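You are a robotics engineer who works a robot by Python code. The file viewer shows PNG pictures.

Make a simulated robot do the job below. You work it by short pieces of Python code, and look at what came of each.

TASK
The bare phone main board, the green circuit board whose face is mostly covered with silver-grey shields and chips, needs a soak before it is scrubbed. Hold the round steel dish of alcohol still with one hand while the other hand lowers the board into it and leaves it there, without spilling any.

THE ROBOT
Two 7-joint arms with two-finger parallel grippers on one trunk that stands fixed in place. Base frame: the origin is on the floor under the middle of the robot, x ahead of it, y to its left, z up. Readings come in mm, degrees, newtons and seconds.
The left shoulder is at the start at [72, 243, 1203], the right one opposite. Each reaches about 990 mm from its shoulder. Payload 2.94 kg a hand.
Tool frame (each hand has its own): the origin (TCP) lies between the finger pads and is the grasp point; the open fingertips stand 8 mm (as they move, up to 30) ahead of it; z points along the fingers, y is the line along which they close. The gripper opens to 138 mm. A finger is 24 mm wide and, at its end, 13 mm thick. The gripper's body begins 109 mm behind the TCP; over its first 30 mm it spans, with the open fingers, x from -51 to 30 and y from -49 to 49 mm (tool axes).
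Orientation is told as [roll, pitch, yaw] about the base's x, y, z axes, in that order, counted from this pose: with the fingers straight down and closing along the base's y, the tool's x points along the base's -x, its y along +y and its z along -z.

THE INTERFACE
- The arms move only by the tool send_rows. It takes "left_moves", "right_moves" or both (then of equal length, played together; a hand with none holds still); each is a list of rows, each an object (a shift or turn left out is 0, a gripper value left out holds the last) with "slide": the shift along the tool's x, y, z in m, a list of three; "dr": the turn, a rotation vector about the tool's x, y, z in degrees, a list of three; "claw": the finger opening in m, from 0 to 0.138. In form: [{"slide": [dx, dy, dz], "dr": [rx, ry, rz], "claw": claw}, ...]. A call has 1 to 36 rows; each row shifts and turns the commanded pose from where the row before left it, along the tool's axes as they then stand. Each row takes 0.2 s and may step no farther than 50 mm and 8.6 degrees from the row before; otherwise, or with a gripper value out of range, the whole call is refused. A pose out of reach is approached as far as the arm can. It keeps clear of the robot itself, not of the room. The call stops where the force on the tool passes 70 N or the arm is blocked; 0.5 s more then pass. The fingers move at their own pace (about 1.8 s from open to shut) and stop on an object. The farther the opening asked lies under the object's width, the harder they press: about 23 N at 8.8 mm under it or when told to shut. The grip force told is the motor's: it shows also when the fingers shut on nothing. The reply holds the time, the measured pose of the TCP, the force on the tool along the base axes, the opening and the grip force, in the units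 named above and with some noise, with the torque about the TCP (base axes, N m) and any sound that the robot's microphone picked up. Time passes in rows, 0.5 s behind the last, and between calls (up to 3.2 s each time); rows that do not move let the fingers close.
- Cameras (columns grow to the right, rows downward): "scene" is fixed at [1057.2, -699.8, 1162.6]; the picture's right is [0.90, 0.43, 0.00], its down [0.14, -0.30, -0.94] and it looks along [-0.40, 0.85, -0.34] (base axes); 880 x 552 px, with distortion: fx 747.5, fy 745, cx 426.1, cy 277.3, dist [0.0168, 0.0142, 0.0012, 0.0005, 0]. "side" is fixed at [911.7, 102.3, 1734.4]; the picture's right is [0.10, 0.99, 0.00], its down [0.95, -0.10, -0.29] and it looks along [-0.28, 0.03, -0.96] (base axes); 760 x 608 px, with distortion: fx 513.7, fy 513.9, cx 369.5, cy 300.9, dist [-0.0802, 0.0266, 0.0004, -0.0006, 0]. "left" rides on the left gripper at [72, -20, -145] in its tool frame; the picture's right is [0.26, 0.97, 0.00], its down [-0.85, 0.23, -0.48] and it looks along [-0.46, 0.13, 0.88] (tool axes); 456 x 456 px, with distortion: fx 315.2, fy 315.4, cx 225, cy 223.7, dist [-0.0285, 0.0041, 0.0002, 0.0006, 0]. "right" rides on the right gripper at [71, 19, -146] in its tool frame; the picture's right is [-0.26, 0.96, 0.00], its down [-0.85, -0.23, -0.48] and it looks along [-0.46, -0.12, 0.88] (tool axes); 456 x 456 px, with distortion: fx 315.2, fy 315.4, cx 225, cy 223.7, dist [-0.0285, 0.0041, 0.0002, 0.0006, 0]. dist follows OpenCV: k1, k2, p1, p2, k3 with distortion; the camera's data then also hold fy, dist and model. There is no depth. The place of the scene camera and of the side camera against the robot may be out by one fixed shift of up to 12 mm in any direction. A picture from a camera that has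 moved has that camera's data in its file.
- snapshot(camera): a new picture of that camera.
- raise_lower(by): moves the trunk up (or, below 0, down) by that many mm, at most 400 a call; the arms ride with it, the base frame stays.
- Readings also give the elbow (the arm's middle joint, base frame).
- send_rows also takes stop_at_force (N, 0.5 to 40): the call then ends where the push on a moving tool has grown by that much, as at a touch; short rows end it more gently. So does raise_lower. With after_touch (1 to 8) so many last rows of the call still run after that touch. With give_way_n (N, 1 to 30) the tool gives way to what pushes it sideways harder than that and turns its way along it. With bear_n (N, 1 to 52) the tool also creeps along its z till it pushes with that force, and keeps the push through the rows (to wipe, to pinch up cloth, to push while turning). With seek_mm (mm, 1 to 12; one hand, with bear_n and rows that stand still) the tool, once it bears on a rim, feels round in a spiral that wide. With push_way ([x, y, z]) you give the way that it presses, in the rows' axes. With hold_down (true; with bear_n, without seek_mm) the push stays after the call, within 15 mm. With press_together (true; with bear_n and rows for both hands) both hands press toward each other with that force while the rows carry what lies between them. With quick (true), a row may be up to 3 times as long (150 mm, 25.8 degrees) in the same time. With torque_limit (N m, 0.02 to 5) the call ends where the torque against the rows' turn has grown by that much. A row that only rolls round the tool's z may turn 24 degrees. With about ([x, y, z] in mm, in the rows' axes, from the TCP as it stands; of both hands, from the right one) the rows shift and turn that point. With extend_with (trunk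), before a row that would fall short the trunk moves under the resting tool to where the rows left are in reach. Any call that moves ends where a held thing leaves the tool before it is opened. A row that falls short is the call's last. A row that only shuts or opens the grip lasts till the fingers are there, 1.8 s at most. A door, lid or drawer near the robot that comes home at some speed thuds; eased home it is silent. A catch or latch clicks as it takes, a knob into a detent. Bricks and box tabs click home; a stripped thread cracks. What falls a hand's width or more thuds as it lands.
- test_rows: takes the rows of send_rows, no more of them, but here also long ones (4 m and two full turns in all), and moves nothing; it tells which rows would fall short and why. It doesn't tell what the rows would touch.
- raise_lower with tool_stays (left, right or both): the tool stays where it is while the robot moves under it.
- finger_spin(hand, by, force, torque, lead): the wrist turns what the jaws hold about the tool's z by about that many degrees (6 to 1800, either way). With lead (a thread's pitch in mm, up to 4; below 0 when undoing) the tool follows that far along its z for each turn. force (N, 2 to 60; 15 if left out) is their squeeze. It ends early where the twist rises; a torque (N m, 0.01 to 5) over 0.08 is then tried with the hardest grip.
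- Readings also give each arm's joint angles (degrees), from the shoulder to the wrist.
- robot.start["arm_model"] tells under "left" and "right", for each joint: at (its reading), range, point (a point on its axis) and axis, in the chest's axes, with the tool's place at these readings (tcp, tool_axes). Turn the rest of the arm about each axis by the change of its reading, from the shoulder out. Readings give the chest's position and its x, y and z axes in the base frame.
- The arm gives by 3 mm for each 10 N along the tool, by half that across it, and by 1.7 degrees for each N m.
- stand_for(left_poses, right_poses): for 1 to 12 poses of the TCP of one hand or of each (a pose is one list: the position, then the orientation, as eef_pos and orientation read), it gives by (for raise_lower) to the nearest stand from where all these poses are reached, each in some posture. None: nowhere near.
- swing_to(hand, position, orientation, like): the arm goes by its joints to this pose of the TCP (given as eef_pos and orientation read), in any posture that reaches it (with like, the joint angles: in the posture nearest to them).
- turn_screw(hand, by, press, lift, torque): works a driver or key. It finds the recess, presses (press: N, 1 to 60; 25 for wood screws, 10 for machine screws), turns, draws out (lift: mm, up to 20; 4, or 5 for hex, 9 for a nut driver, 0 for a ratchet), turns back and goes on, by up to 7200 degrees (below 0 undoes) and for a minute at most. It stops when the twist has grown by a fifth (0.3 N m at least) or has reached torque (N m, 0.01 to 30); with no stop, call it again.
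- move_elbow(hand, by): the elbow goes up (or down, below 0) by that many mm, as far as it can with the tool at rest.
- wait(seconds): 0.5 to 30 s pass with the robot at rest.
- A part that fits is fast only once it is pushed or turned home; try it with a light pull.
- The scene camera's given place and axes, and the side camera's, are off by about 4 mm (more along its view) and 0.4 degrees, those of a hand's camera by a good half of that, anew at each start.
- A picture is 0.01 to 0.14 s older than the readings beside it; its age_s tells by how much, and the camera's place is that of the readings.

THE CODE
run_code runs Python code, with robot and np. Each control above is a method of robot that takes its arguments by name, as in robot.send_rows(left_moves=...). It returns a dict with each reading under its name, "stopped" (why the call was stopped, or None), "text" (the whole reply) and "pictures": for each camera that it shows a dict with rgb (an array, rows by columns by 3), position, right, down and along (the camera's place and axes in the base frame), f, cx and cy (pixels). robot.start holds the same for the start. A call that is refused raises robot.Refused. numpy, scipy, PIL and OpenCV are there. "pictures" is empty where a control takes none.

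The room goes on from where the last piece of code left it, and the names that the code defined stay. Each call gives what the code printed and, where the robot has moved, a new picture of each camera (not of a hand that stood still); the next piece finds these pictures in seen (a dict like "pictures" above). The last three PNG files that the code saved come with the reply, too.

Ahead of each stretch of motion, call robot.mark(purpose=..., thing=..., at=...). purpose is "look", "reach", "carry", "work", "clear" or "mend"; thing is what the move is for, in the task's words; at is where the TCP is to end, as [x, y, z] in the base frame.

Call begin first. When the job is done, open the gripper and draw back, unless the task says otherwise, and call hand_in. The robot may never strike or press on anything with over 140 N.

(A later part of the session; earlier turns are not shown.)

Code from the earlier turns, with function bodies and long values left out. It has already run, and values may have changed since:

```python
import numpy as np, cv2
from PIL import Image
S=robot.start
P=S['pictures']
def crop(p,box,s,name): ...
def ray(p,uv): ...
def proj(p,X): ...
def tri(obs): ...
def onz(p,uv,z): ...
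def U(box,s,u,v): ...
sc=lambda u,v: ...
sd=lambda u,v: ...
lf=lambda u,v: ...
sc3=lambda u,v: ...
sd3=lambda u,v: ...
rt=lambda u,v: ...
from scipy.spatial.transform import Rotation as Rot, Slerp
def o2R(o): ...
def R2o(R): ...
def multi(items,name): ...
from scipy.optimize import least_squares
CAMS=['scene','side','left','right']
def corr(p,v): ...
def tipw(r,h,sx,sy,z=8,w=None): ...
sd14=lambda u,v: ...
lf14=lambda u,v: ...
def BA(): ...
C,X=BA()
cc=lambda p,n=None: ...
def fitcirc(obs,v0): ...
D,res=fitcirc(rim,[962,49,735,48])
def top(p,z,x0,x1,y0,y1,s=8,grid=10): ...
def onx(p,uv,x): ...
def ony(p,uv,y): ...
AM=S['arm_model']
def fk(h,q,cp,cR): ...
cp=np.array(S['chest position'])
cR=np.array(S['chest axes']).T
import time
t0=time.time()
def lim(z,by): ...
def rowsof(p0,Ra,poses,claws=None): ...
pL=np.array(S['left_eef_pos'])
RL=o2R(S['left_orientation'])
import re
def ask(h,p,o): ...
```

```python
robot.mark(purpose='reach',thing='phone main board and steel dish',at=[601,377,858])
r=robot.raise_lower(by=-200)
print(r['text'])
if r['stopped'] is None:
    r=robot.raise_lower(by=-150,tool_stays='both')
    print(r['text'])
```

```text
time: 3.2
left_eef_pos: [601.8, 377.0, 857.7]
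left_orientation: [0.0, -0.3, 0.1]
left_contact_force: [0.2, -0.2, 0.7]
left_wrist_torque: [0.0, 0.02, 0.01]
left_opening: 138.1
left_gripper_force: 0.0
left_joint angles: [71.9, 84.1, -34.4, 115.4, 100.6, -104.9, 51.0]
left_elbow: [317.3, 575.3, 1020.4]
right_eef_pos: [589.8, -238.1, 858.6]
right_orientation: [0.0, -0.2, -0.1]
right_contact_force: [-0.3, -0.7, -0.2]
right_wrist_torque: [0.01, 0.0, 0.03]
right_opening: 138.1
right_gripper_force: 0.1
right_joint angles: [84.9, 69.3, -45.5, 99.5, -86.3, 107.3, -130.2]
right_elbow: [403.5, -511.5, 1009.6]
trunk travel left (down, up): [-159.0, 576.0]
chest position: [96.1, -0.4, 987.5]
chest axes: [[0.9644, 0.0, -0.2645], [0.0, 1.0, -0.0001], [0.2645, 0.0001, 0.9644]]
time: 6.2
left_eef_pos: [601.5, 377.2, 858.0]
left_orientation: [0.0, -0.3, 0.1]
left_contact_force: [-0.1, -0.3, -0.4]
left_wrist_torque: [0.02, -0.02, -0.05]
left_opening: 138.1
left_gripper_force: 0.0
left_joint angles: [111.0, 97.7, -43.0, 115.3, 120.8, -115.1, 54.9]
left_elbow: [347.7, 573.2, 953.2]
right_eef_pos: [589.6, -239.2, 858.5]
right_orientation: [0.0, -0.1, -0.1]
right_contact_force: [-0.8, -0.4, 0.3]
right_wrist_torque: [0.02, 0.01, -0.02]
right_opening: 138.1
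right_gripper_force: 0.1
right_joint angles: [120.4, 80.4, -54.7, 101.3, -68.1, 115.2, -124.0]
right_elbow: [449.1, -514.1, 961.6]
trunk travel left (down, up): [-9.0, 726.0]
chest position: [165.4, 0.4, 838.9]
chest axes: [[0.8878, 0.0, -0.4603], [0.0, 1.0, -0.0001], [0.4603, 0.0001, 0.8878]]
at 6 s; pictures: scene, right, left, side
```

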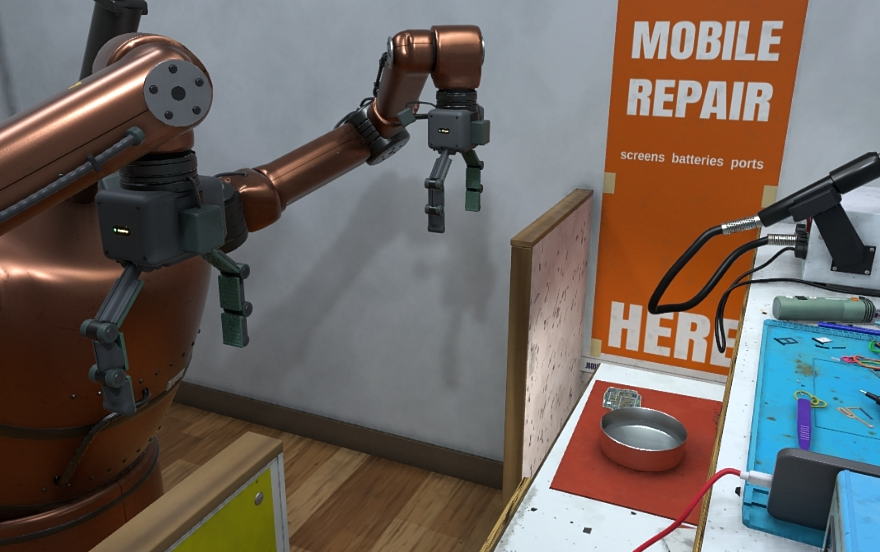

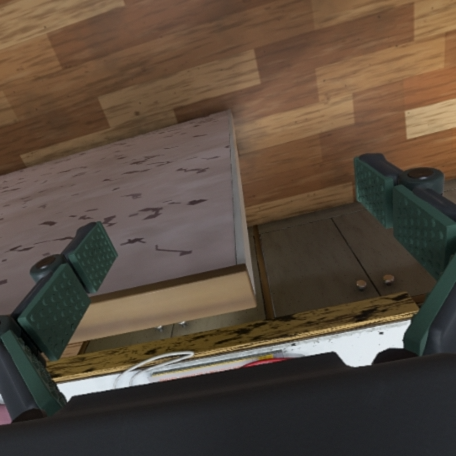

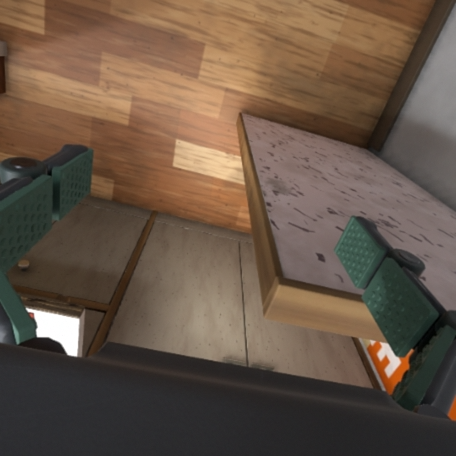

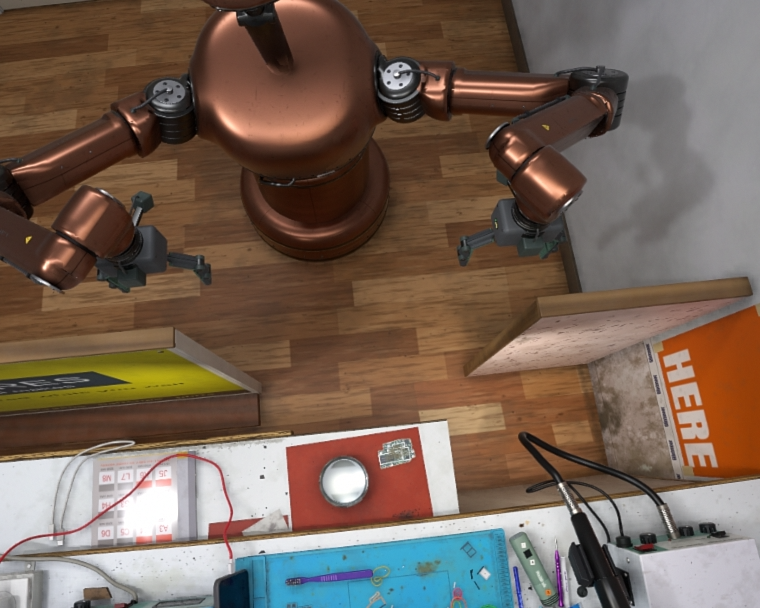

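```python
r1=r; P1={k:dict(v,name=k) for k,v in seen.items()}
cp=np.array(r['chest position']);cR=np.array(r['chest axes']).T
def fka(h,q):
    m=AM[h];R=np.eye(3);t=np.zeros(3);pts=[];ax=[]
    for i in range(7):
        a=np.array(m['axis'][i]);a=a/np.linalg.norm(a);p=np.array(m['point'][i])
        pts.append(R@p+t);ax.append(R@a)
        Ri=Rot.from_rotvec(a*np.radians(q[i]-m['at'][i])).as_matrix()
        t=R@(p-Ri@p)+t;R=R@Ri
    return cp+cR@(R@np.array(m['tcp'])+t),cR@R@np.array(m['tool_axes']).T,cp+np.array(pts)@cR.T,np.array(ax)@cR.T
def armsph(h,q):
    _,_,p,a=fka(h,q);s=1 if h=='left' else -1
    w=p[5]+s*a[5]*78
    out=[np.r_[p[3]+(w-p[3])*t,45] for t in np.linspace(0,1,12)]+[np.r_[p[3],60],np.r_[p[5],50],np.r_[p[6],42]]
    out+=[np.r_[p[1]+(p[3]-p[1])*t,50] for t in np.linspace(0,1,8)]
    return np.array(out)
def ik(h,p,R,q0,ez=None):
    lo,hi=np.array(AM[h]['range']).T
    def f(q):
        t,T,pts,_=fka(h,q)
        e=list(t-p)+list(300*Rot.from_matrix(T@R.T).as_rotvec())+list(.01*(q-q0))
        if ez is not None:e.append(.03*(pts[3][2]-ez))
        return e
    o=least_squares(f,np.clip(q0,lo+.1,hi-.1),bounds=(lo,hi));return o.x,np.linalg.norm(o.fun[:6])
def tipz(w): # estimate, link of ~70 mm
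    y=w/2+13-31; return 8+np.sqrt(70**2-y**2)-np.sqrt(70**2-51**2)
def boxpts(lo,hi,d=5):
    g=[np.linspace(a,b,max(2,int(abs(b-a)/d)+1)) for a,b in zip(lo,hi)]
    G=np.stack(np.meshgrid(*g,indexing='ij'),-1).reshape(-1,3)
    return G[np.any(np.isclose(G,lo)|np.isclose(G,hi),1)]
def handpts(h,w):
    tz=tipz(w);o=[boxpts([-31,-49,-180],[31,49,-109]),boxpts([-58,-20,-165],[-30,20,-120])]
    cy=-20 if h=='left' else 19
    o.append(boxpts([55,cy-20,-180],[98,cy+20,-137]));o.append(boxpts([-38,-38,-215],[38,38,-180],8))
    for s in (1,-1):
        o.append(boxpts([-12,s*w/2,tz-78],[12,s*(w/2+13),tz],3))
        for zz in (37.5,77.5):
            o.append(np.array([[x,s*(w/2+13)+7.7*np.cos(a),tz-zz+7.7*np.sin(a)] for x in (-15,0,15) for a in np.linspace(0,6.28,16)]))
        for t in np.linspace(0,1,8):
            c=np.array([0,s*(w/2+13),tz-77.5])*(1-t)+t*np.array([0,s*31,-117]);o.append(boxpts(c-[12,10,1],c+[12,7,1],8))
    return np.vstack(o)
print('partR',tri([(cc(P1['scene']),(283,441)),(cc(P1['side']),(173,345)),(cc(P['right']),(243,204)),(cc(P1['right']),(254,307))]),tri([(cc(P1['scene']),(249,432)),(cc(P1['side']),(172,327))]))
print('bench edge',[onz(cc(P['side']),U((270,405),6,*uv),781).round(0) for uv in [(0,772),(1200,645)]])
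BOX={'partR':([660,-900,0],[703,-240,813]),'partL':([672,440,0],[715,870,813]),'shelf':([873,-900,680],[1100,258,708]),'bench':([1038,-900,755],[1500,900,784]),'hose':([910,375,735],[1010,420,885])}
def dbox(X,b): return np.linalg.norm(np.maximum(np.maximum(np.array(b[0])-X,X-np.array(b[1])),0),axis=1)
def clear(h,q,w):
    t,T,_,_=fka(h,q);H=t+handpts(h,w)@T.T;s=armsph(h,q)
    return {k:int(min(dbox(H,b).min(),(dbox(s[:,:3],b)-s[:,3]).min())) for k,b in BOX.items()}
from scipy.spatial import cKDTree
def mutual(ql,wl,qr,wr):
    t,T,_,_=fka('left',ql);HL=t+handpts('left',wl)@T.T;t,T,_,_=fka('right',qr);HR=t+handpts('right',wr)@T.T
    a=armsph('left',ql);b=armsph('right',qr);KL=cKDTree(HL);KR=cKDTree(HR)
    d=KR.query(HL)[0]
    return int(d.min()),int(d[HL[:,2]>790].min()),int(min((np.linalg.norm(a[:,None,:3]-b[None,:,:3],axis=2)-a[:,None,3]-b[None,:,3]).min(),(KL.query(b[:,:3])[0]-b[:,3]).min(),(KR.query(a[:,:3])[0]-a[:,3]).min()))
im=np.ascontiguousarray(P1['side']['rgb'].astype(np.uint8))
for h in ('left','right'):
    for s in armsph(h,r[h+'_joint angles']):
        p=cc(P1['side']);uv=proj(p,s[:3])[0];cv2.circle(im,tuple(int(x) for x in uv),int(s[3]*p['f']/((s[:3]-p['position'])@p['along'])),(0,255,0),1)
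Image.fromarray(im).save('a.png')
def rpose(pit,yaw,z=731):
    R=o2R([0,pit,yaw]);return np.array([D[0],D[1],z])-R[:,2]*(tipz(90)-12),R
def lpose(c,pit,yaw,w=44): # c: lowest fingertip corner mid point
    R=o2R([0,pit,yaw]);return np.array(c)-R@[12,0,tipz(w)],R
qL0=np.array(r['left_joint angles']);qR0=np.array(r['right_joint angles'])
qb,e=ik('left',*lpose([926,150,708],-20,-82),qL0,930);print('board',qb.round(),e,clear('left',qb,60))
for pit,yaw in((-18,-30),(-20,-35),(-20,-45),(-22,-45)):
  for z in (750,714):
    qd,e=ik('left',*lpose([D[0],D[1],z],pit,yaw),qb,930);print('dish',pit,yaw,z,qd.round(),round(e,1))
qd,e=ik('left',*lpose([D[0],D[1],714],-20,-35),qb,930)
for pit,yaw in ((-45,45),(-45,60),(-45,70),(-50,55),(-50,70),(-55,45),(-55,60),(-60,35),(-65,25)):
    for ez in (880,960):
        q,e=ik('right',*rpose(pit,yaw),qR0,ez);print(pit,yaw,q.round(),round(e,1),fka('right',q)[2][3].round(),clear('right',q,112),mutual(qd,48,q,90))
```

```text
partR (array([ 699. , -243.2,  810.5]), [1.5, 1.9, 0.3, 2.9]) (array([ 663.9, -243.2,  811.1]), [0.1, 0.1])
bench edge [array([1040.,  -86.,  781.]), array([1040.,  262.,  781.])]
board [123.  46. -73.  48. 110. -89. -50.] 0.011528267733415727 {'partR': 405, 'partL': 129, 'shelf': 0, 'bench': 60, 'hose': 74}
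dish -18 -30 750 [127.  29. -66.  39.  87. -88.   8.] 0.0
dish -18 -30 714 [127.  32. -77.  45.  95. -81.  11.] 0.0
dish -20 -35 750 [126.  33. -67.  45.  89. -85.   6.] 0.0
dish -20 -35 714 [126.  35. -77.  50.  96. -78.   8.] 0.0
dish -20 -45 750 [127.  31. -65.  39.  91. -86.  -8.] 0.0
dish -20 -45 714 [127.  34. -77.  45. 100. -79.  -6.] 0.0
dish -22 -45 750 [126.  35. -67.  46.  93. -83.  -5.] 0.0
dish -22 -45 714 [126.  37. -77.  51. 100. -77.  -3.] 0.0
-45 45 [ 119.   47.  -78.   65.  -90.   46. -172.] 38.7 [ 573. -338.  900.] {'partR': 49, 'partL': 380, 'shelf': 5, 'bench': 40, 'hose': 263} (1, 6, 44)
-45 45 [ 119.   47.  -78.   65.  -90.   46. -172.] 38.7 [ 573. -338.  901.] {'partR': 49, 'partL': 380, 'shelf': 5, 'bench': 40, 'hose': 263} (1, 6, 44)
-45 60 [ 121.   50.  -84.   73.  -90.   39. -172.] 101.9 [ 565. -356.  915.] {'partR': 55, 'partL': 363, 'shelf': 0, 'bench': 60, 'hose': 258} (0, 18, 62)
-45 60 [ 121.   50.  -84.   73.  -90.   39. -172.] 101.9 [ 565. -356.  915.] {'partR': 55, 'partL': 363, 'shelf': 0, 'bench': 60, 'hose': 258} (0, 18, 62)
-45 70 [ 125.   52.  -91.   78.  -90.   32. -172.] 143.7 [ 559. -361.  933.] {'partR': 59, 'partL': 353, 'shelf': 0, 'bench': 73, 'hose': 258} (0, 20, 73)
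-45 70 [ 125.   52.  -91.   78.  -90.   32. -172.] 143.7 [ 559. -361.  933.] {'partR': 59, 'partL': 353, 'shelf': 0, 'bench': 73, 'hose': 258} (0, 20, 73)
-50 55 [ 119.   51.  -83.   73.  -90.   35. -172.] 75.0 [ 564. -363.  905.] {'partR': 44, 'partL': 371, 'shelf': 0, 'bench': 49, 'hose': 260} (0, 21, 67)
-50 55 [ 119.   51.  -83.   73.  -90.   35. -172.] 75.0 [ 564. -363.  905.] {'partR': 44, 'partL': 371, 'shelf': 0, 'bench': 49, 'hose': 260} (0, 21, 67)
-50 70 [ 124.   53.  -93.   79.  -90.   26. -172.] 139.2 [ 557. -370.  930.] {'partR': 48, 'partL': 354, 'shelf': 0, 'bench': 69, 'hose': 258} (0, 23, 84)
-50 70 [ 124.   53.  -93.   79.  -90.   26. -172.] 139.2 [ 557. -370.  930.] {'partR': 48, 'partL': 354, 'shelf': 0, 'bench': 69, 'hose': 258} (0, 23, 84)
-55 45 [ 117.   50.  -80.   70.  -90.   33. -172.] 26.1 [ 566. -364.  891.] {'partR': 32, 'partL': 386, 'shelf': 7, 'bench': 32, 'hose': 265} (7, 24, 71)
-55 45 [ 117.   50.  -80.   70.  -90.   33. -172.] 26.1 [ 566. -364.  892.] {'partR': 33, 'partL': 386, 'shelf': 7, 'bench': 32, 'hose': 265} (7, 24, 71)
-55 60 [ 120.   53.  -87.   76.  -90.   26. -172.] 91.7 [ 559. -376.  908.] {'partR': 34, 'partL': 367, 'shelf': 0, 'bench': 53, 'hose': 259} (0, 25, 83)
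-55 60 [ 120.   53.  -87.   76.  -90.   26. -172.] 91.7 [ 559. -376.  908.] {'partR': 34, 'partL': 367, 'shelf': 0, 'bench': 53, 'hose': 259} (0, 25, 83)
-60 35 [ 114.   50.  -75.   72. -106.   34. -156.] 0.0 [ 567. -365.  879.] {'partR': 26, 'partL': 392, 'shelf': 9, 'bench': 27, 'hose': 266} (13, 24, 74)
-60 35 [ 130.   50. -103.   72.  -92.   20. -151.] 0.0 [ 559. -344.  956.] {'partR': 67, 'partL': 392, 'shelf': 9, 'bench': 27, 'hose': 266} (13, 24, 74)
-65 25 [ 115.   49.  -74.   80. -133.   41. -126.] 0.0 [ 570. -357.  879.] {'partR': 30, 'partL': 387, 'shelf': 9, 'bench': 35, 'hose': 262} (8, 23, 69)
-65 25 [ 130.   48.  -97.   80. -130.   32. -110.] 0.0 [ 562. -332.  957.] {'partR': 81, 'partL': 387, 'shelf': 9, 'bench': 35, 'hose': 262} (8, 23, 51)
at 6 s; pictures: a.png
```

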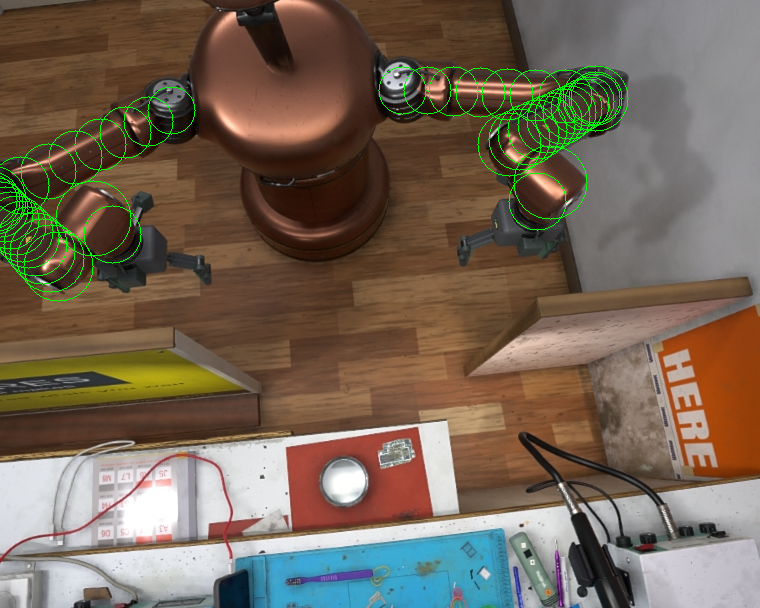

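```python
pL=np.array(r1['left_eef_pos']);RL=o2R(r1['left_orientation']);pR=np.array(r1['right_eef_pos']);RR=o2R(r1['right_orientation'])
for lp,ly in ((-15,-25),(-16,-35),(-18,-35),(-18,-48)):
    qd,e=ik('left',*lpose([D[0],D[1],712],lp,ly),qb,930)
    qu,eu=ik('left',*lpose([D[0],D[1],752],lp,ly),qb,930)
    print('L',lp,ly,'elbow',qd[3].round(),qu[3].round(),round(eu,1))
    for pit,yaw in ((-62,37),(-68,35),(-68,42),(-72,38)):
        q,e=ik('right',*rpose(pit,yaw,728),qR0,920)
        t=robot.test_rows(left_moves=rowsof(pL,RL,[lpose([926,150,740],lp,-82),lpose([926,150,708],lp,-82),lpose([926,150,752],lp,-82),lpose([D[0],D[1],752],lp,ly),lpose([D[0],D[1],712],lp,ly)],[60,60,44,44,44]),
          right_moves=rowsof(pR,RR,[rpose(pit,yaw,728)]*5,[110,110,90,90,90]))['text']
        print('  ',pit,yaw,q.round(),round(e,1),clear('right',q,112),mutual(qd,48,q,90),t)
```

```text
L -15 -25 elbow 33.0 21.0 3.0
   -62 37 [ 122.   51.  -91.   73.  -97.   22. -156.] 0.0 {'partR': 40, 'partL': 393, 'shelf': 6, 'bench': 28, 'hose': 267} (8, 21, 78) every row is in reach
   -68 35 [ 122.   52.  -90.   78. -122.   20. -130.] 0.0 {'partR': 41, 'partL': 393, 'shelf': 6, 'bench': 29, 'hose': 266} (7, 33, 89) every row is in reach
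   -68 42 [ 119.   53.  -93.   73.  -84.   10. -172.] 0.3 {'partR': 9, 'partL': 397, 'shelf': 6, 'bench': 24, 'hose': 270} (10, 37, 95) every row is in reach
   -72 38 [ 122.   53.  -92.   79. -131.   14. -122.] 0.0 {'partR': 35, 'partL': 395, 'shelf': 6, 'bench': 27, 'hose': 268} (8, 42, 100) every row is in reach
L -16 -35 elbow 35.0 21.0 1.8
   -62 37 [ 122.   51.  -91.   73.  -97.   22. -156.] 0.0 {'partR': 40, 'partL': 393, 'shelf': 6, 'bench': 28, 'hose': 267} (13, 30, 83) every row is in reach
   -68 35 [ 122.   52.  -90.   78. -122.   20. -130.] 0.0 {'partR': 41, 'partL': 393, 'shelf': 6, 'bench': 29, 'hose': 266} (12, 40, 96) every row is in reach
   -68 42 [ 119.   53.  -93.   73.  -84.   10. -172.] 0.3 {'partR': 9, 'partL': 397, 'shelf': 6, 'bench': 24, 'hose': 270} (15, 40, 100) every row is in reach
   -72 38 [ 122.   53.  -92.   79. -131.   14. -122.] 0.0 {'partR': 35, 'partL': 395, 'shelf': 6, 'bench': 27, 'hose': 268} (13, 45, 108) every row is in reach
L -18 -35 elbow 44.0 36.0 0.0
   -62 37 [ 122.   51.  -91.   73.  -97.   22. -156.] 0.0 {'partR': 40, 'partL': 393, 'shelf': 6, 'bench': 28, 'hose': 267} (14, 30, 82) every row is in reach
   -68 35 [ 122.   52.  -90.   78. -122.   20. -130.] 0.0 {'partR': 41, 'partL': 393, 'shelf': 6, 'bench': 29, 'hose': 266} (12, 40, 95) every row is in reach
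   -68 42 [ 119.   53.  -93.   73.  -84.   10. -172.] 0.3 {'partR': 9, 'partL': 397, 'shelf': 6, 'bench': 24, 'hose': 270} (15, 39, 99) every row is in reach
   -72 38 [ 122.   53.  -92.   79. -131.   14. -122.] 0.0 {'partR': 35, 'partL': 395, 'shelf': 6, 'bench': 27, 'hose': 268} (13, 44, 106) every row is in reach
L -18 -48 elbow 36.0 21.0 1.2
   -62 37 [ 122.   51.  -91.   73.  -97.   22. -156.] 0.0 {'partR': 40, 'partL': 393, 'shelf': 6, 'bench': 28, 'hose': 267} (21, 30, 91) every row is in reach
   -68 35 [ 122.   52.  -90.   78. -122.   20. -130.] 0.0 {'partR': 41, 'partL': 393, 'shelf': 6, 'bench': 29, 'hose': 266} (19, 36, 104) every row is in reach
   -68 42 [ 119.   53.  -93.   73.  -84.   10. -172.] 0.3 {'partR': 9, 'partL': 397, 'shelf': 6, 'bench': 24, 'hose': 270} (22, 35, 109) every row is in reach
   -72 38 [ 122.   53.  -92.   79. -131.   14. -122.] 0.0 {'partR': 35, 'partL': 395, 'shelf': 6, 'bench': 27, 'hose': 268} (20, 39, 114) every row is in reach
at 6 s; pictures: scene, side
```

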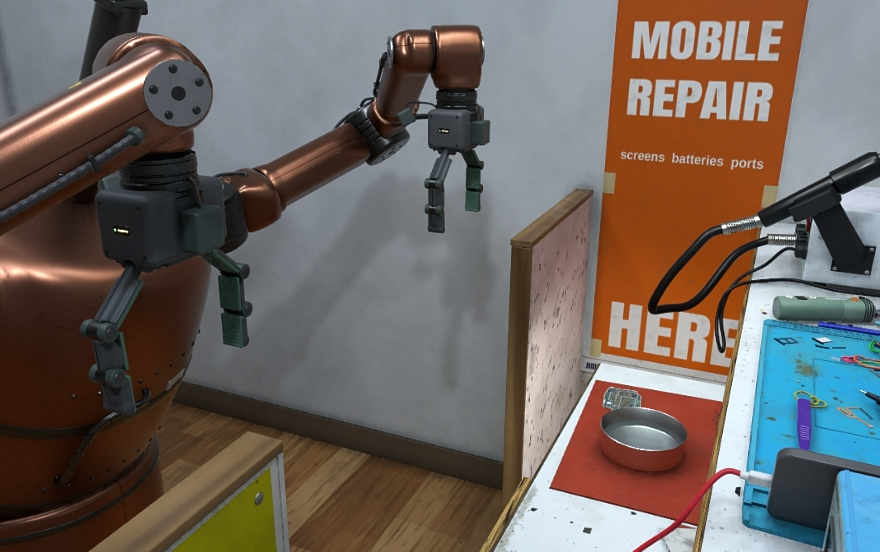

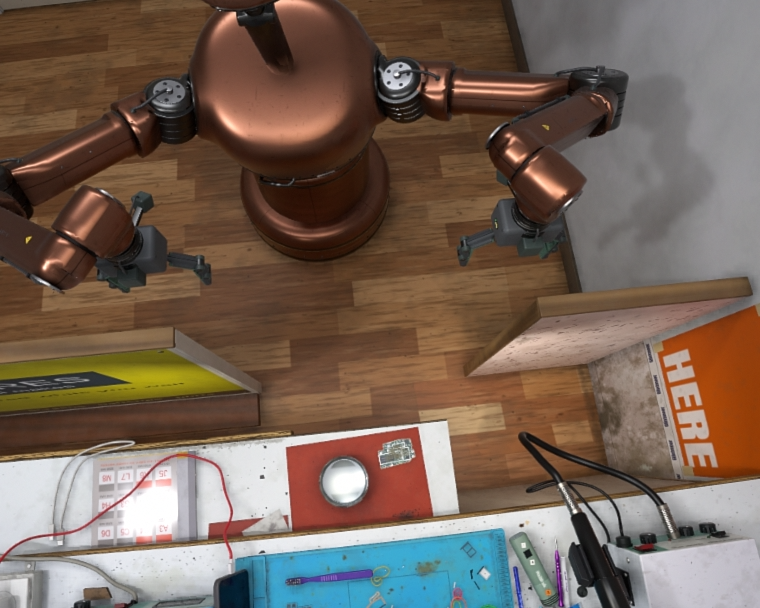

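```python
from math import comb
def bez(pts,t):
    pts=np.array(pts,float);n=len(pts)-1
    return sum(comb(n,i)*(1-t)**(n-i)*t**i*pts[i] for i in range(n+1))
def ease(t): return t*t*(3-2*t)
def path(pts,Ra,Rb,n,e=ease,rf=lambda s:s):
    sl=Slerp([0,1],Rot.from_matrix([Ra,Rb]))
    return [(bez(pts,e(t)),sl(float(np.clip(rf(e(t)),0,1))).as_matrix()) for t in np.arange(1,n+1)/n]
gR,GR=rpose(-62,35,729)
preR=gR+[-33,-23,55]
preL,GL=lpose([924,153,708+40],-18,-82)
pathR=path([pR,pR+[90,130,10],preR+[-90,-50,50],preR],RR,GR,18)
pathL=path([pL,pL+[90,-100,0],preL+[-80,40,50],preL],RL,GL,18)
for ez in (830,880,940):
    q=qR0;out=[]
    for i,(p,R) in enumerate(pathR):
        q,e=ik('right',p,R,q,960+(ez-960)*min(1,(i+1)/12));c=clear('right',q,110 if i>3 else 138);out.append(min(c.values()))
    print(ez,out,q.round())
q=qL0;out=[]
for i,(p,R) in enumerate(pathL):
    q,e=ik('left',p,R,q,900);c=clear('left',q,max(60,138-15*i));out.append(min(c.values()))
print(out)
clL=[max(60,138-10*(i+1)) for i in range(18)];clR=[max(110,138-7*(i+1)) for i in range(18)]
mL=rowsof(pL,RL,pathL,clL);mR=rowsof(pR,RR,pathR,clR)
print(robot.test_rows(left_moves=mL,right_moves=mR)['text'],preL,preR)
print([(max(np.linalg.norm(x['slide']) for x in m),max(np.linalg.norm(x['dr']) for x in m)) for m in (mL,mR)])
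```

```text
830 [67, 60, 50, 40, 24, 31, 51, 69, 60, 53, 48, 43, 37, 30, 24, 19, 15, 13] [ 103.   52.  -50.   83. -116.   49. -158.]
880 [67, 60, 50, 40, 24, 31, 51, 74, 91, 84, 78, 73, 71, 64, 58, 52, 48, 46] [ 112.   56.  -65.   82. -110.   41. -153.]
940 [67, 60, 50, 40, 24, 31, 51, 74, 103, 119, 100, 89, 82, 76, 70, 66, 58, 55] [ 124.   58.  -85.   82. -104.   31. -148.]
[66, 54, 43, 49, 67, 93, 112, 137, 120, 100, 83, 73, 65, 57, 51, 45, 42, 40]
every row is in reach [924.30081015 150.8596246  780.18067947] [925.13327205  16.43701989 789.93195685]
[(np.float64(0.036291291027398545), np.float64(6.942527550354568)), (np.float64(0.03767805126211617), np.float64(5.833393308108907))]
at 6 s; pictures: scene, side
```

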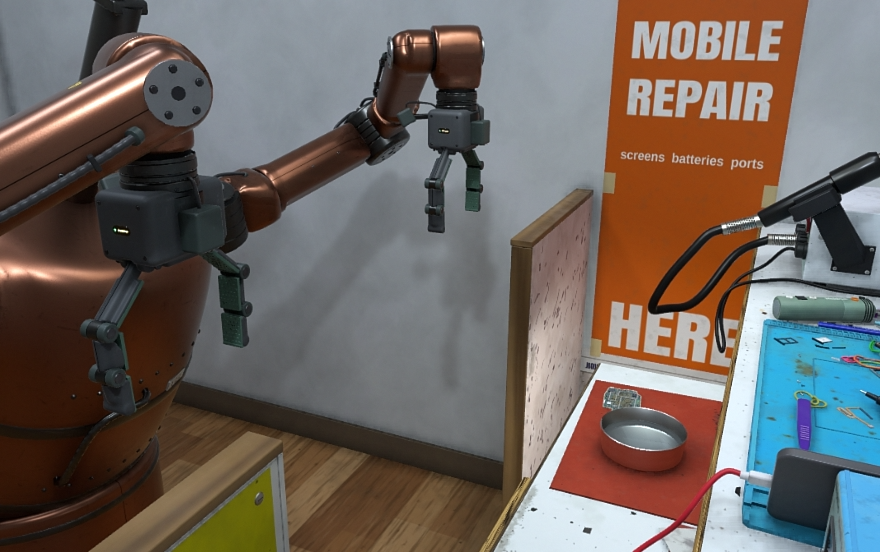

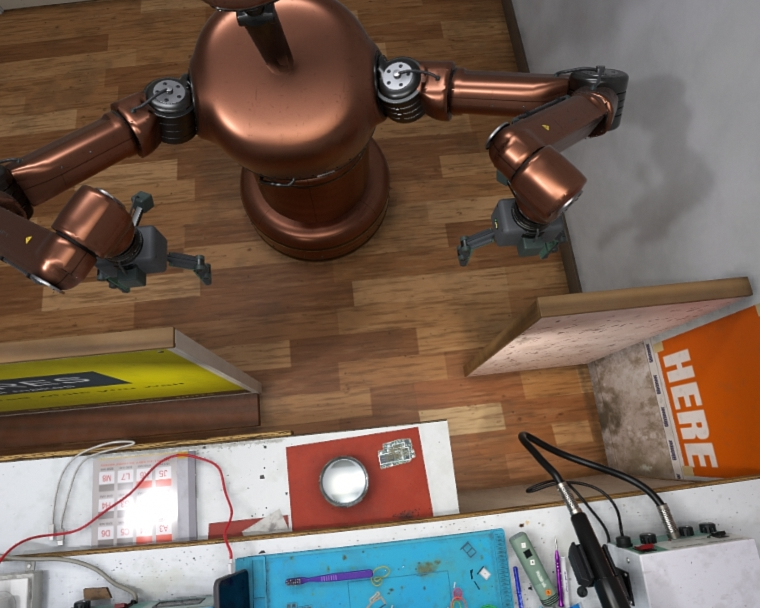

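```python
cR_=[pR,pR+[60,150,10],preR+[-90,-50,50],preR];cL_=[pL,pL+[90,-100,0],preL+[-80,40,50],preL]
n=13
e1=lambda t:.68*ease(t)
pathR=path(cR_,RR,GR,n,e1);pathL=path(cL_,RL,GL,n,e1)
cur={'left':(pL,RL),'right':(pR,RR)}
def go(L=None,R=None,cl=None,cr=None,**k):
    a={}
    if L:a['left_moves']=rowsof(*cur['left'],L,cl)
    if R:a['right_moves']=rowsof(*cur['right'],R,cr)
    t=robot.test_rows(**a)['text']
    assert 'every row' in t,t
    r=robot.send_rows(**a,**k)
    for h,x in (('left',L),('right',R)):
        if x: cur[h]=(np.array(x[-1][0],float),x[-1][1]) if r['stopped'] is None else (np.array(r[h+'_eef_pos']),o2R(r[h+'_orientation']))
    print(r['text']);return r
robot.mark(purpose='reach',thing='steel dish (right hand) and phone main board (left hand)',at=[float(x) for x in pathR[-1][0].round()])
r2=go(pathL,pathR,[max(60,138-10*(i+1)) for i in range(n)],[max(110,138-7*(i+1)) for i in range(n)])
print(cur)
print(clear('right',r2['right_joint angles'],110),clear('left',r2['left_joint angles'],60))
```

```text
time: 9.4
left_eef_pos: [828.7, 200.3, 820.9]
left_orientation: [-3.4, -12.3, -54.9]
left_contact_force: [-0.7, -0.5, 0.3]
left_wrist_torque: [-0.02, -0.02, 0.0]
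left_opening: 59.5
left_gripper_force: 0.1
left_joint angles: [117.1, 61.2, -53.1, 80.6, 100.8, -104.0, -4.6]
left_elbow: [530.2, 427.6, 924.4]
right_eef_pos: [814.8, -35.4, 828.3]
right_orientation: [6.0, -41.9, 20.1]
right_contact_force: [0.2, -0.2, -0.7]
right_wrist_torque: [0.02, 0.02, 0.01]
right_opening: 109.9
right_gripper_force: 0.1
right_joint angles: [121.3, 62.7, -64.1, 92.8, -97.9, 69.7, -141.1]
right_elbow: [524.2, -428.1, 940.4]
left joints allow a turn about the tool's z of: [160.0, -180.0]
right joints allow a turn about the tool's z of: [340.0, -30.0]
trunk travel left (down, up): [-9.0, 726.0]
chest position: [165.4, 0.4, 838.8]
chest axes: [[0.8878, 0.0, -0.4602], [0.0, 1.0, -0.0001], [0.4602, 0.0001, 0.8878]]
{'left': (array([829.57979516, 202.42450508, 821.18200775]), array([[-0.55771115,  0.82596325,  0.08211566],
       [ 0.80097629,  0.56149381, -0.20775392],
       [-0.21770454, -0.05009398, -0.97472834]])), 'right': (array([816.6293594 , -36.20204488, 830.78654443]), array([[-0.69499345, -0.40652066,  0.59306412],
       [-0.25567859,  0.91064379,  0.32458644],
       [-0.67202125,  0.07395165, -0.7368301 ]]))}
{'partR': 125, 'partL': 414, 'shelf': 97, 'bench': 178, 'hose': 354} {'partR': 413, 'partL': 119, 'shelf': 81, 'bench': 166, 'hose': 123}
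at 9 s; pictures: scene, right, left, side
```

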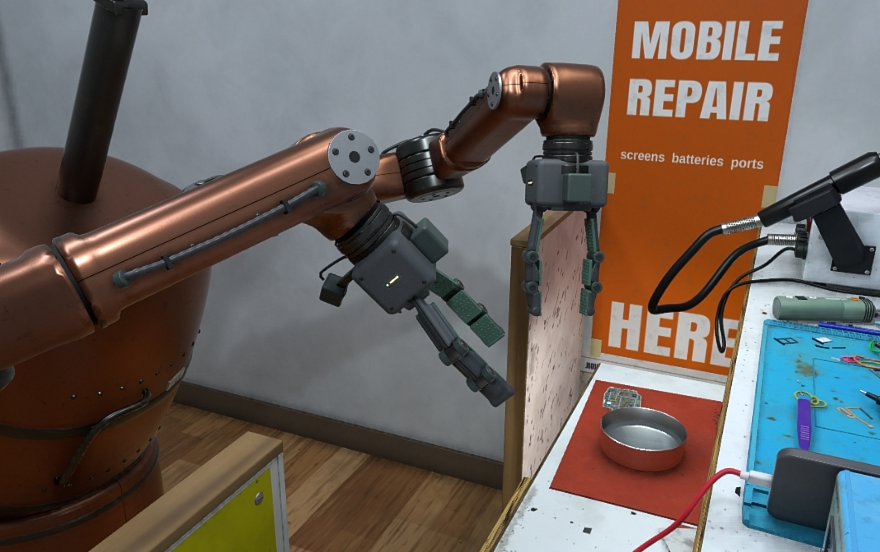

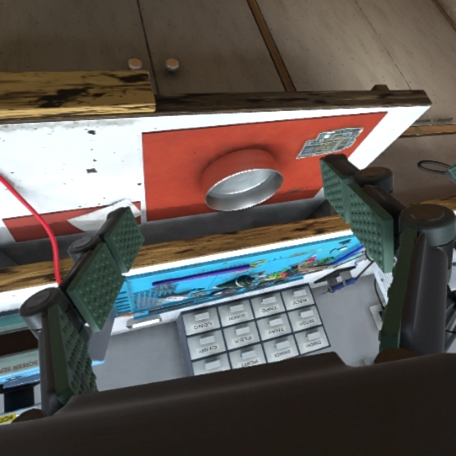

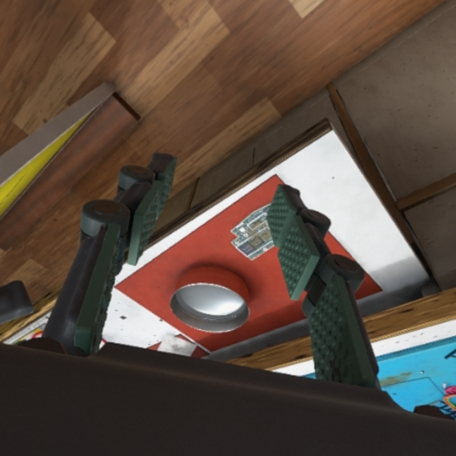

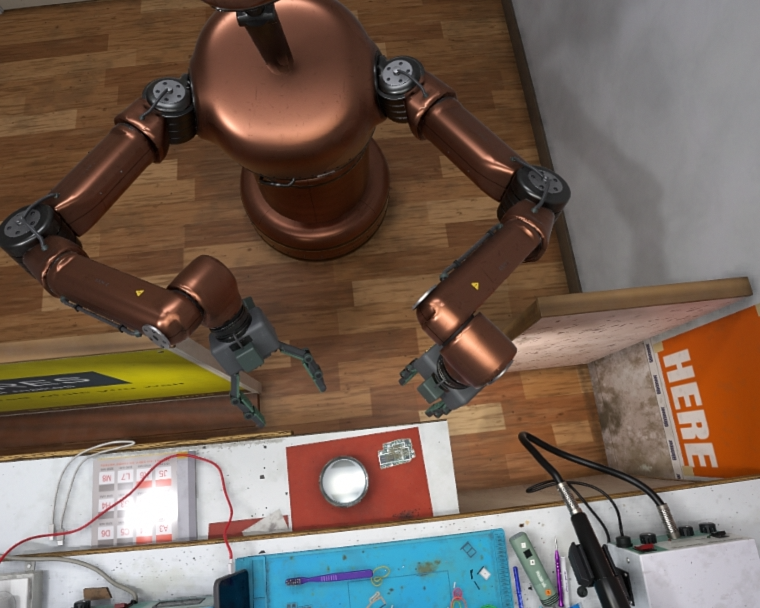

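```python
def avg(c,n=4):
    ps=[robot.snapshot(camera=c)['pictures'][c] for i in range(n)]
    p=dict(ps[-1],name=c)
    for k in ('rgb','position','right','down','along'): p[k]=np.mean([np.array(q[k],float) for q in ps],0)
    return p
P2={c:avg(c) for c in CAMS}
def circ(c,r,z,n=36): return np.array([[c[0]+r*np.cos(a),c[1]+r*np.sin(a),z] for a in np.arange(n)*2*np.pi/n])
def view(p,box,s,name=None,pts=(),gamma=1):
    im=Image.fromarray((255*(np.clip(p['rgb'],0,255)/255)**gamma).astype(np.uint8)).crop(box)
    im=np.array(im.resize((im.width*s,im.height*s),Image.BICUBIC))
    cols=[(0,255,0),(255,255,0),(0,255,255),(255,0,255),(0,0,255)]
    for k,X_ in enumerate(pts):
        for uv in proj(cc(p),X_):
            cv2.circle(im,(int((uv[0]-box[0]+.5)*s),int((uv[1]-box[1]+.5)*s)),2,cols[k%5],-1)
    if name: Image.fromarray(im).save(name)
    return im
def tips(r,h): return np.array([tipw(r,h,sx,sy,tipz(r[h+'_opening'])) for sx in (1,-1) for sy in (1,-1)])
XP=np.array([X[k] for k in ('mat+','mat-','shelf','b1','b2','b3','b4','b5','b6','chip','chip2','dot')])
view(P2['right'],(190,95,400,230),7,'a.png',[XP,circ(D,D[3],D[2]),tips(r2,'right')])
view(P2['left'],(105,140,315,350),6,'b.png',[XP,circ(D,D[3],D[2]),tips(r2,'left')])
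view(P2['scene'],(440,240,620,420),6,'c.png',[tips(r2,'right'),tips(r2,'left')])
print(tipz(60),tipz(110),tipz(44))
```

```text
29.015870219319254 19.4743296880349 29.93773245967718
at 9 s; pictures: a.png, b.png, c.png
```

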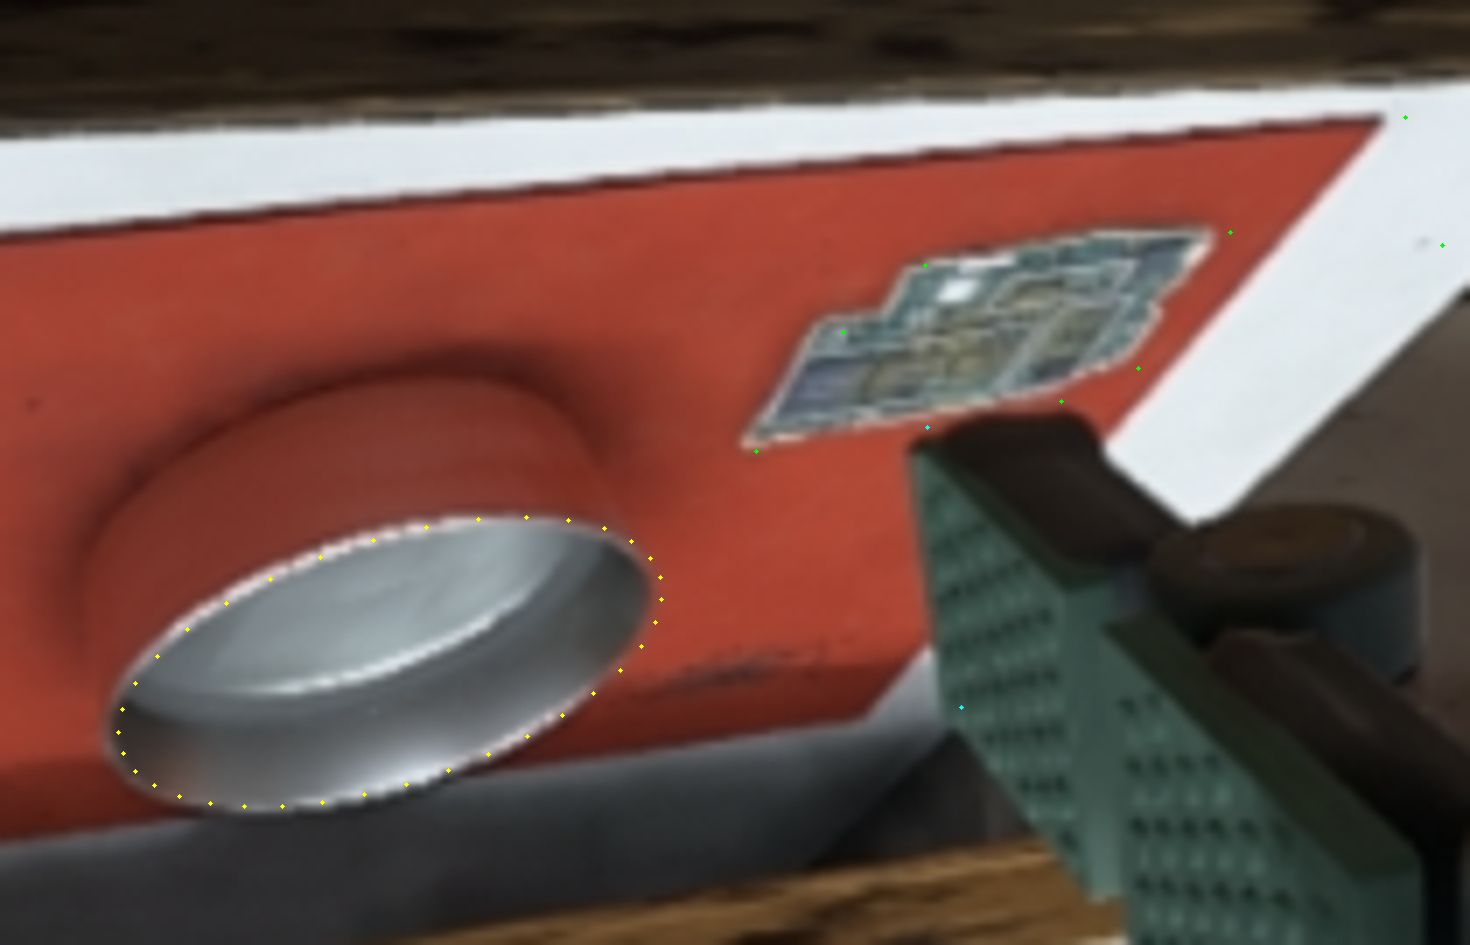

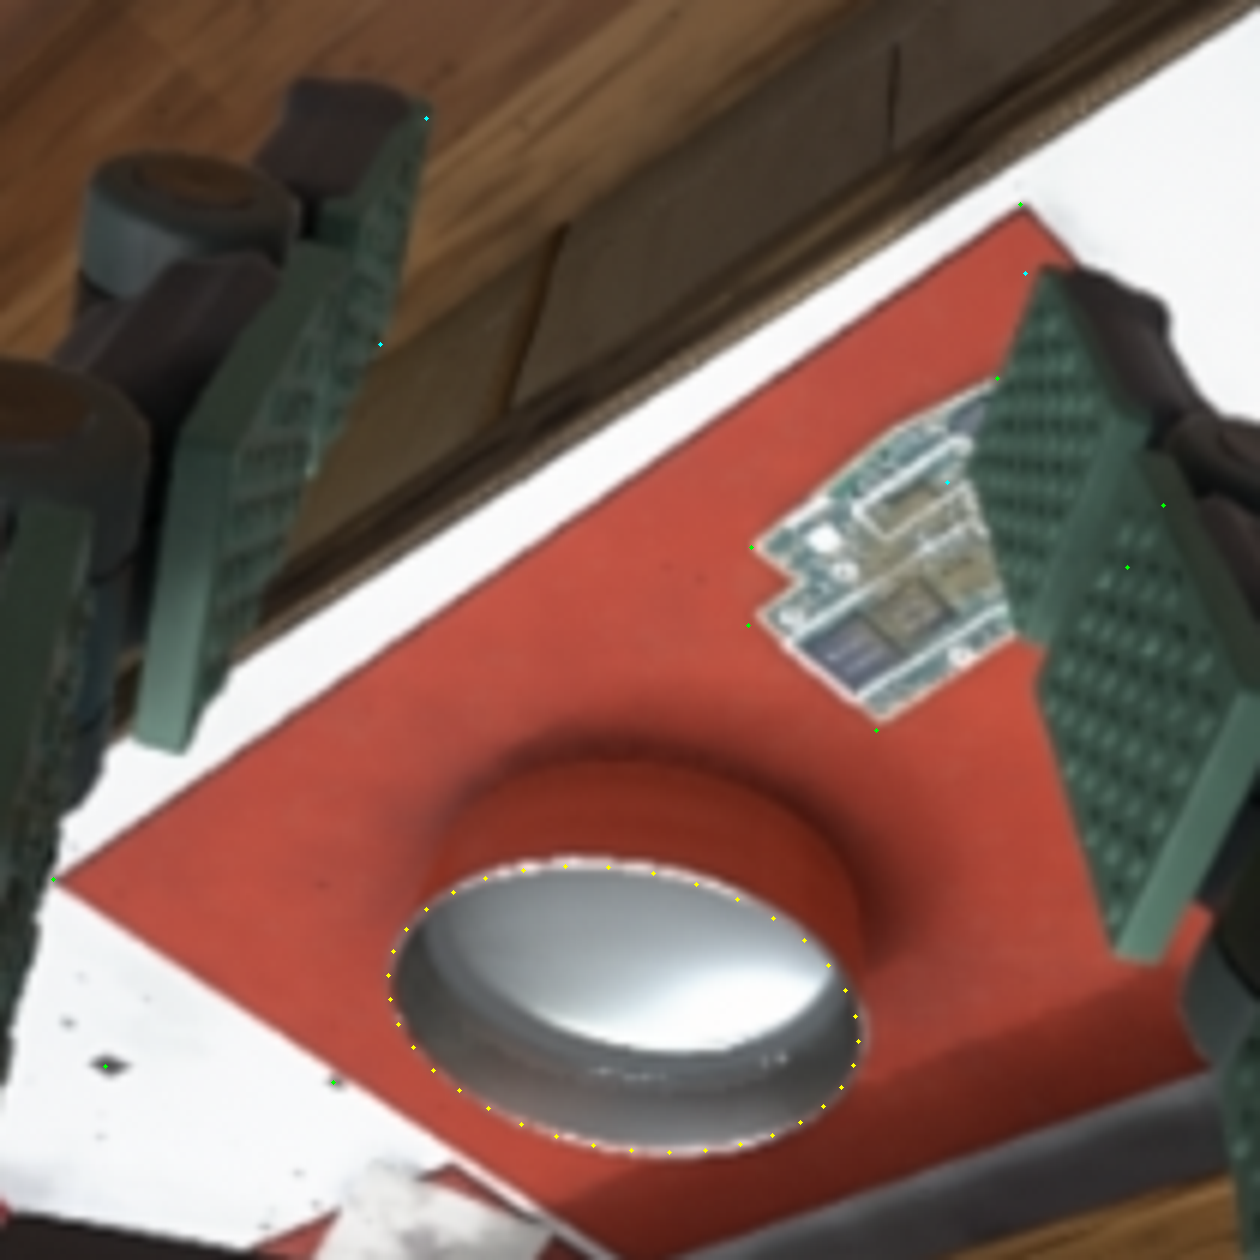

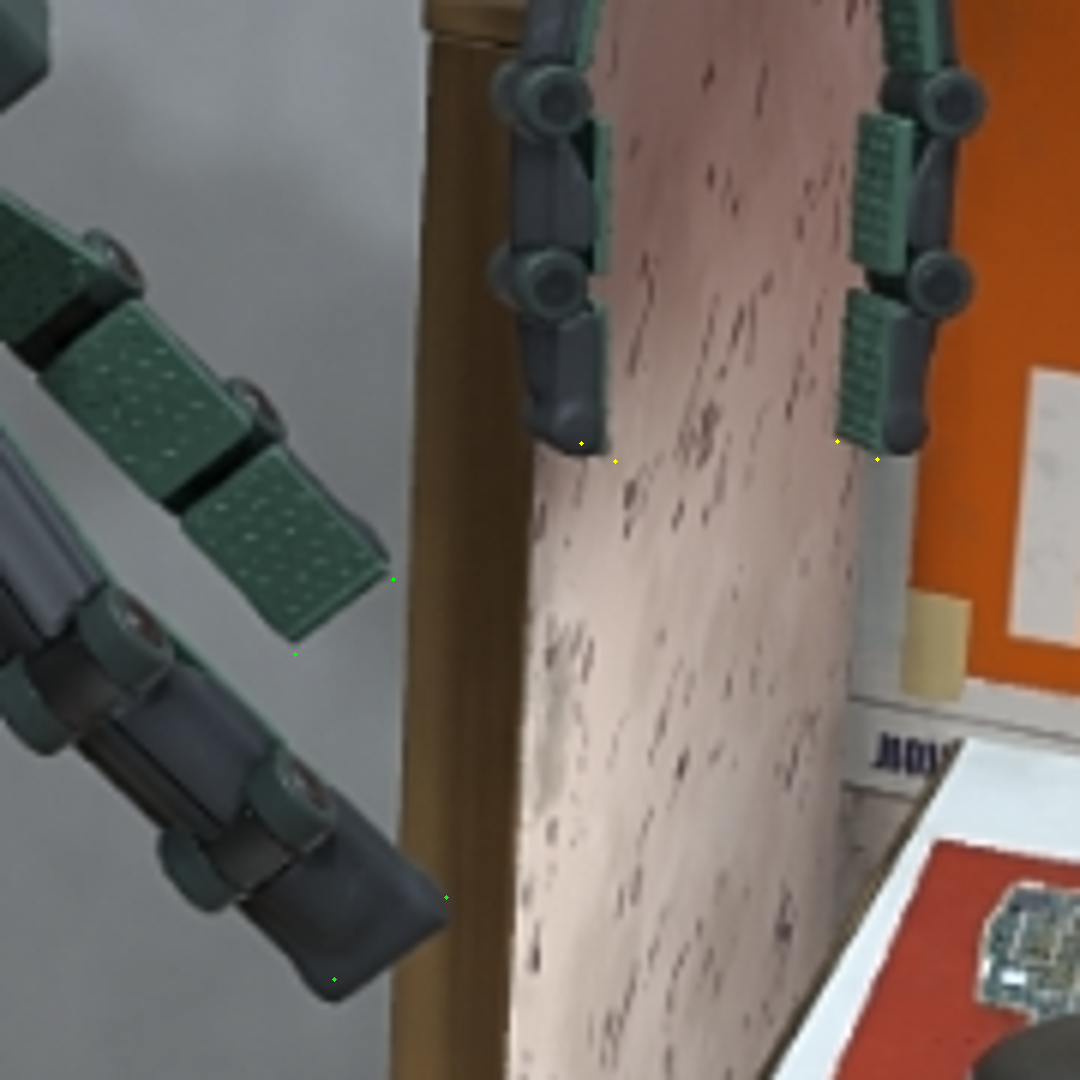

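```python
def dishclear(h,p,R,w):
    H=p+handpts(h,w)@R.T
    rr=np.linalg.norm(H[:,:2]-D[:2],axis=1)
    return float(np.hypot(rr-45,np.maximum(H[:,2]-D[2],0)).min())
n=14
D=np.array([967.3,45.2,737.0,45.3])
gR,GR=rpose(-62,35,730)
preL,GL=lpose([925,152,708+25],-18,-82)
a=cur['right'][0];b=cur['left'][0]
pathR=path([a,a+[70,42,-25],gR+[-20,-14,45],gR],cur['right'][1],GR,n,rf=lambda s:s/.72)
pathL=path([b,b+[55,-30,-12],preL+[-10,5,25],preL],cur['left'][1],GL,n,rf=lambda s:s/.85)
q=np.array(r2['right_joint angles']);ql=np.array(r2['left_joint angles']);out=[]
for (p,R),(p2,R2) in zip(pathR,pathL):
    q,e=ik('right',p,R,q,900);ql,e2=ik('left',p2,R2,ql,910)
    out.append((clear('right',q,110)['partR'],round(dishclear('right',p,R,110)),mutual(ql,60,q,110)[0],round(e+e2,1)))
print(out)
assert min(o[0] for o in out)>15 and min(o[1] for o in out)>6 and min(o[2] for o in out)>10
robot.mark(purpose='reach',thing='steel dish (right hand) and phone main board (left hand)',at=[float(x) for x in gR.round()])
r3=go(pathL,pathR)
print(cur['left'][0],cur['right'][0])
print(clear('right',r3['right_joint angles'],110),clear('left',r3['left_joint angles'],60))
```

```text
[(89, 140, 126, np.float64(0.0)), (87, 132, 118, np.float64(0.0)), (86, 118, 108, np.float64(0.0)), (85, 101, 96, np.float64(0.0)), (82, 82, 83, np.float64(0.0)), (76, 63, 71, np.float64(0.0)), (68, 46, 61, np.float64(0.0)), (60, 31, 52, np.float64(0.0)), (52, 20, 46, np.float64(0.0)), (47, 12, 43, np.float64(0.0)), (44, 10, 40, np.float64(0.0)), (40, 10, 36, np.float64(0.0)), (37, 10, 34, np.float64(0.0)), (36, 10, 33, np.float64(0.0))]
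time: 13.1
left_eef_pos: [925.4, 148.4, 763.5]
left_orientation: [-0.3, -18.1, -81.8]
left_contact_force: [0.0, -0.9, -0.1]
left_wrist_torque: [-0.03, 0.0, 0.0]
left_opening: 59.5
left_gripper_force: 0.0
left_joint angles: [119.8, 42.0, -55.2, 45.7, 94.6, -99.1, -48.4]
left_elbow: [579.6, 311.2, 908.3]
right_eef_pos: [956.5, 39.3, 735.7]
right_orientation: [0.3, -61.9, 34.7]
right_contact_force: [0.4, 0.7, -0.5]
right_wrist_torque: [-0.02, -0.01, 0.01]
right_opening: 109.7
right_gripper_force: 0.1
right_joint angles: [108.3, 49.2, -65.4, 74.4, -112.8, 36.6, -156.3]
right_elbow: [569.0, -371.8, 842.7]
left joints allow a turn about the tool's z of: [120.0, -220.0]
right joints allow a turn about the tool's z of: [360.0, -20.0]
trunk travel left (down, up): [-9.0, 726.0]
chest position: [166.3, -0.5, 838.2]
chest axes: [[0.8872, 0.0, -0.4613], [0.0, 1.0, 0.0], [0.4613, 0.0, 0.8872]]
[925.30081015 149.8596246  765.18067947] [958.16122177  38.80095859 735.93195685]
{'partR': 2, 'partL': 393, 'shelf': 9, 'bench': 28, 'hose': 267} {'partR': 406, 'partL': 126, 'shelf': 26, 'bench': 62, 'hose': 80}
at 13 s; pictures: scene, right, left, side
```

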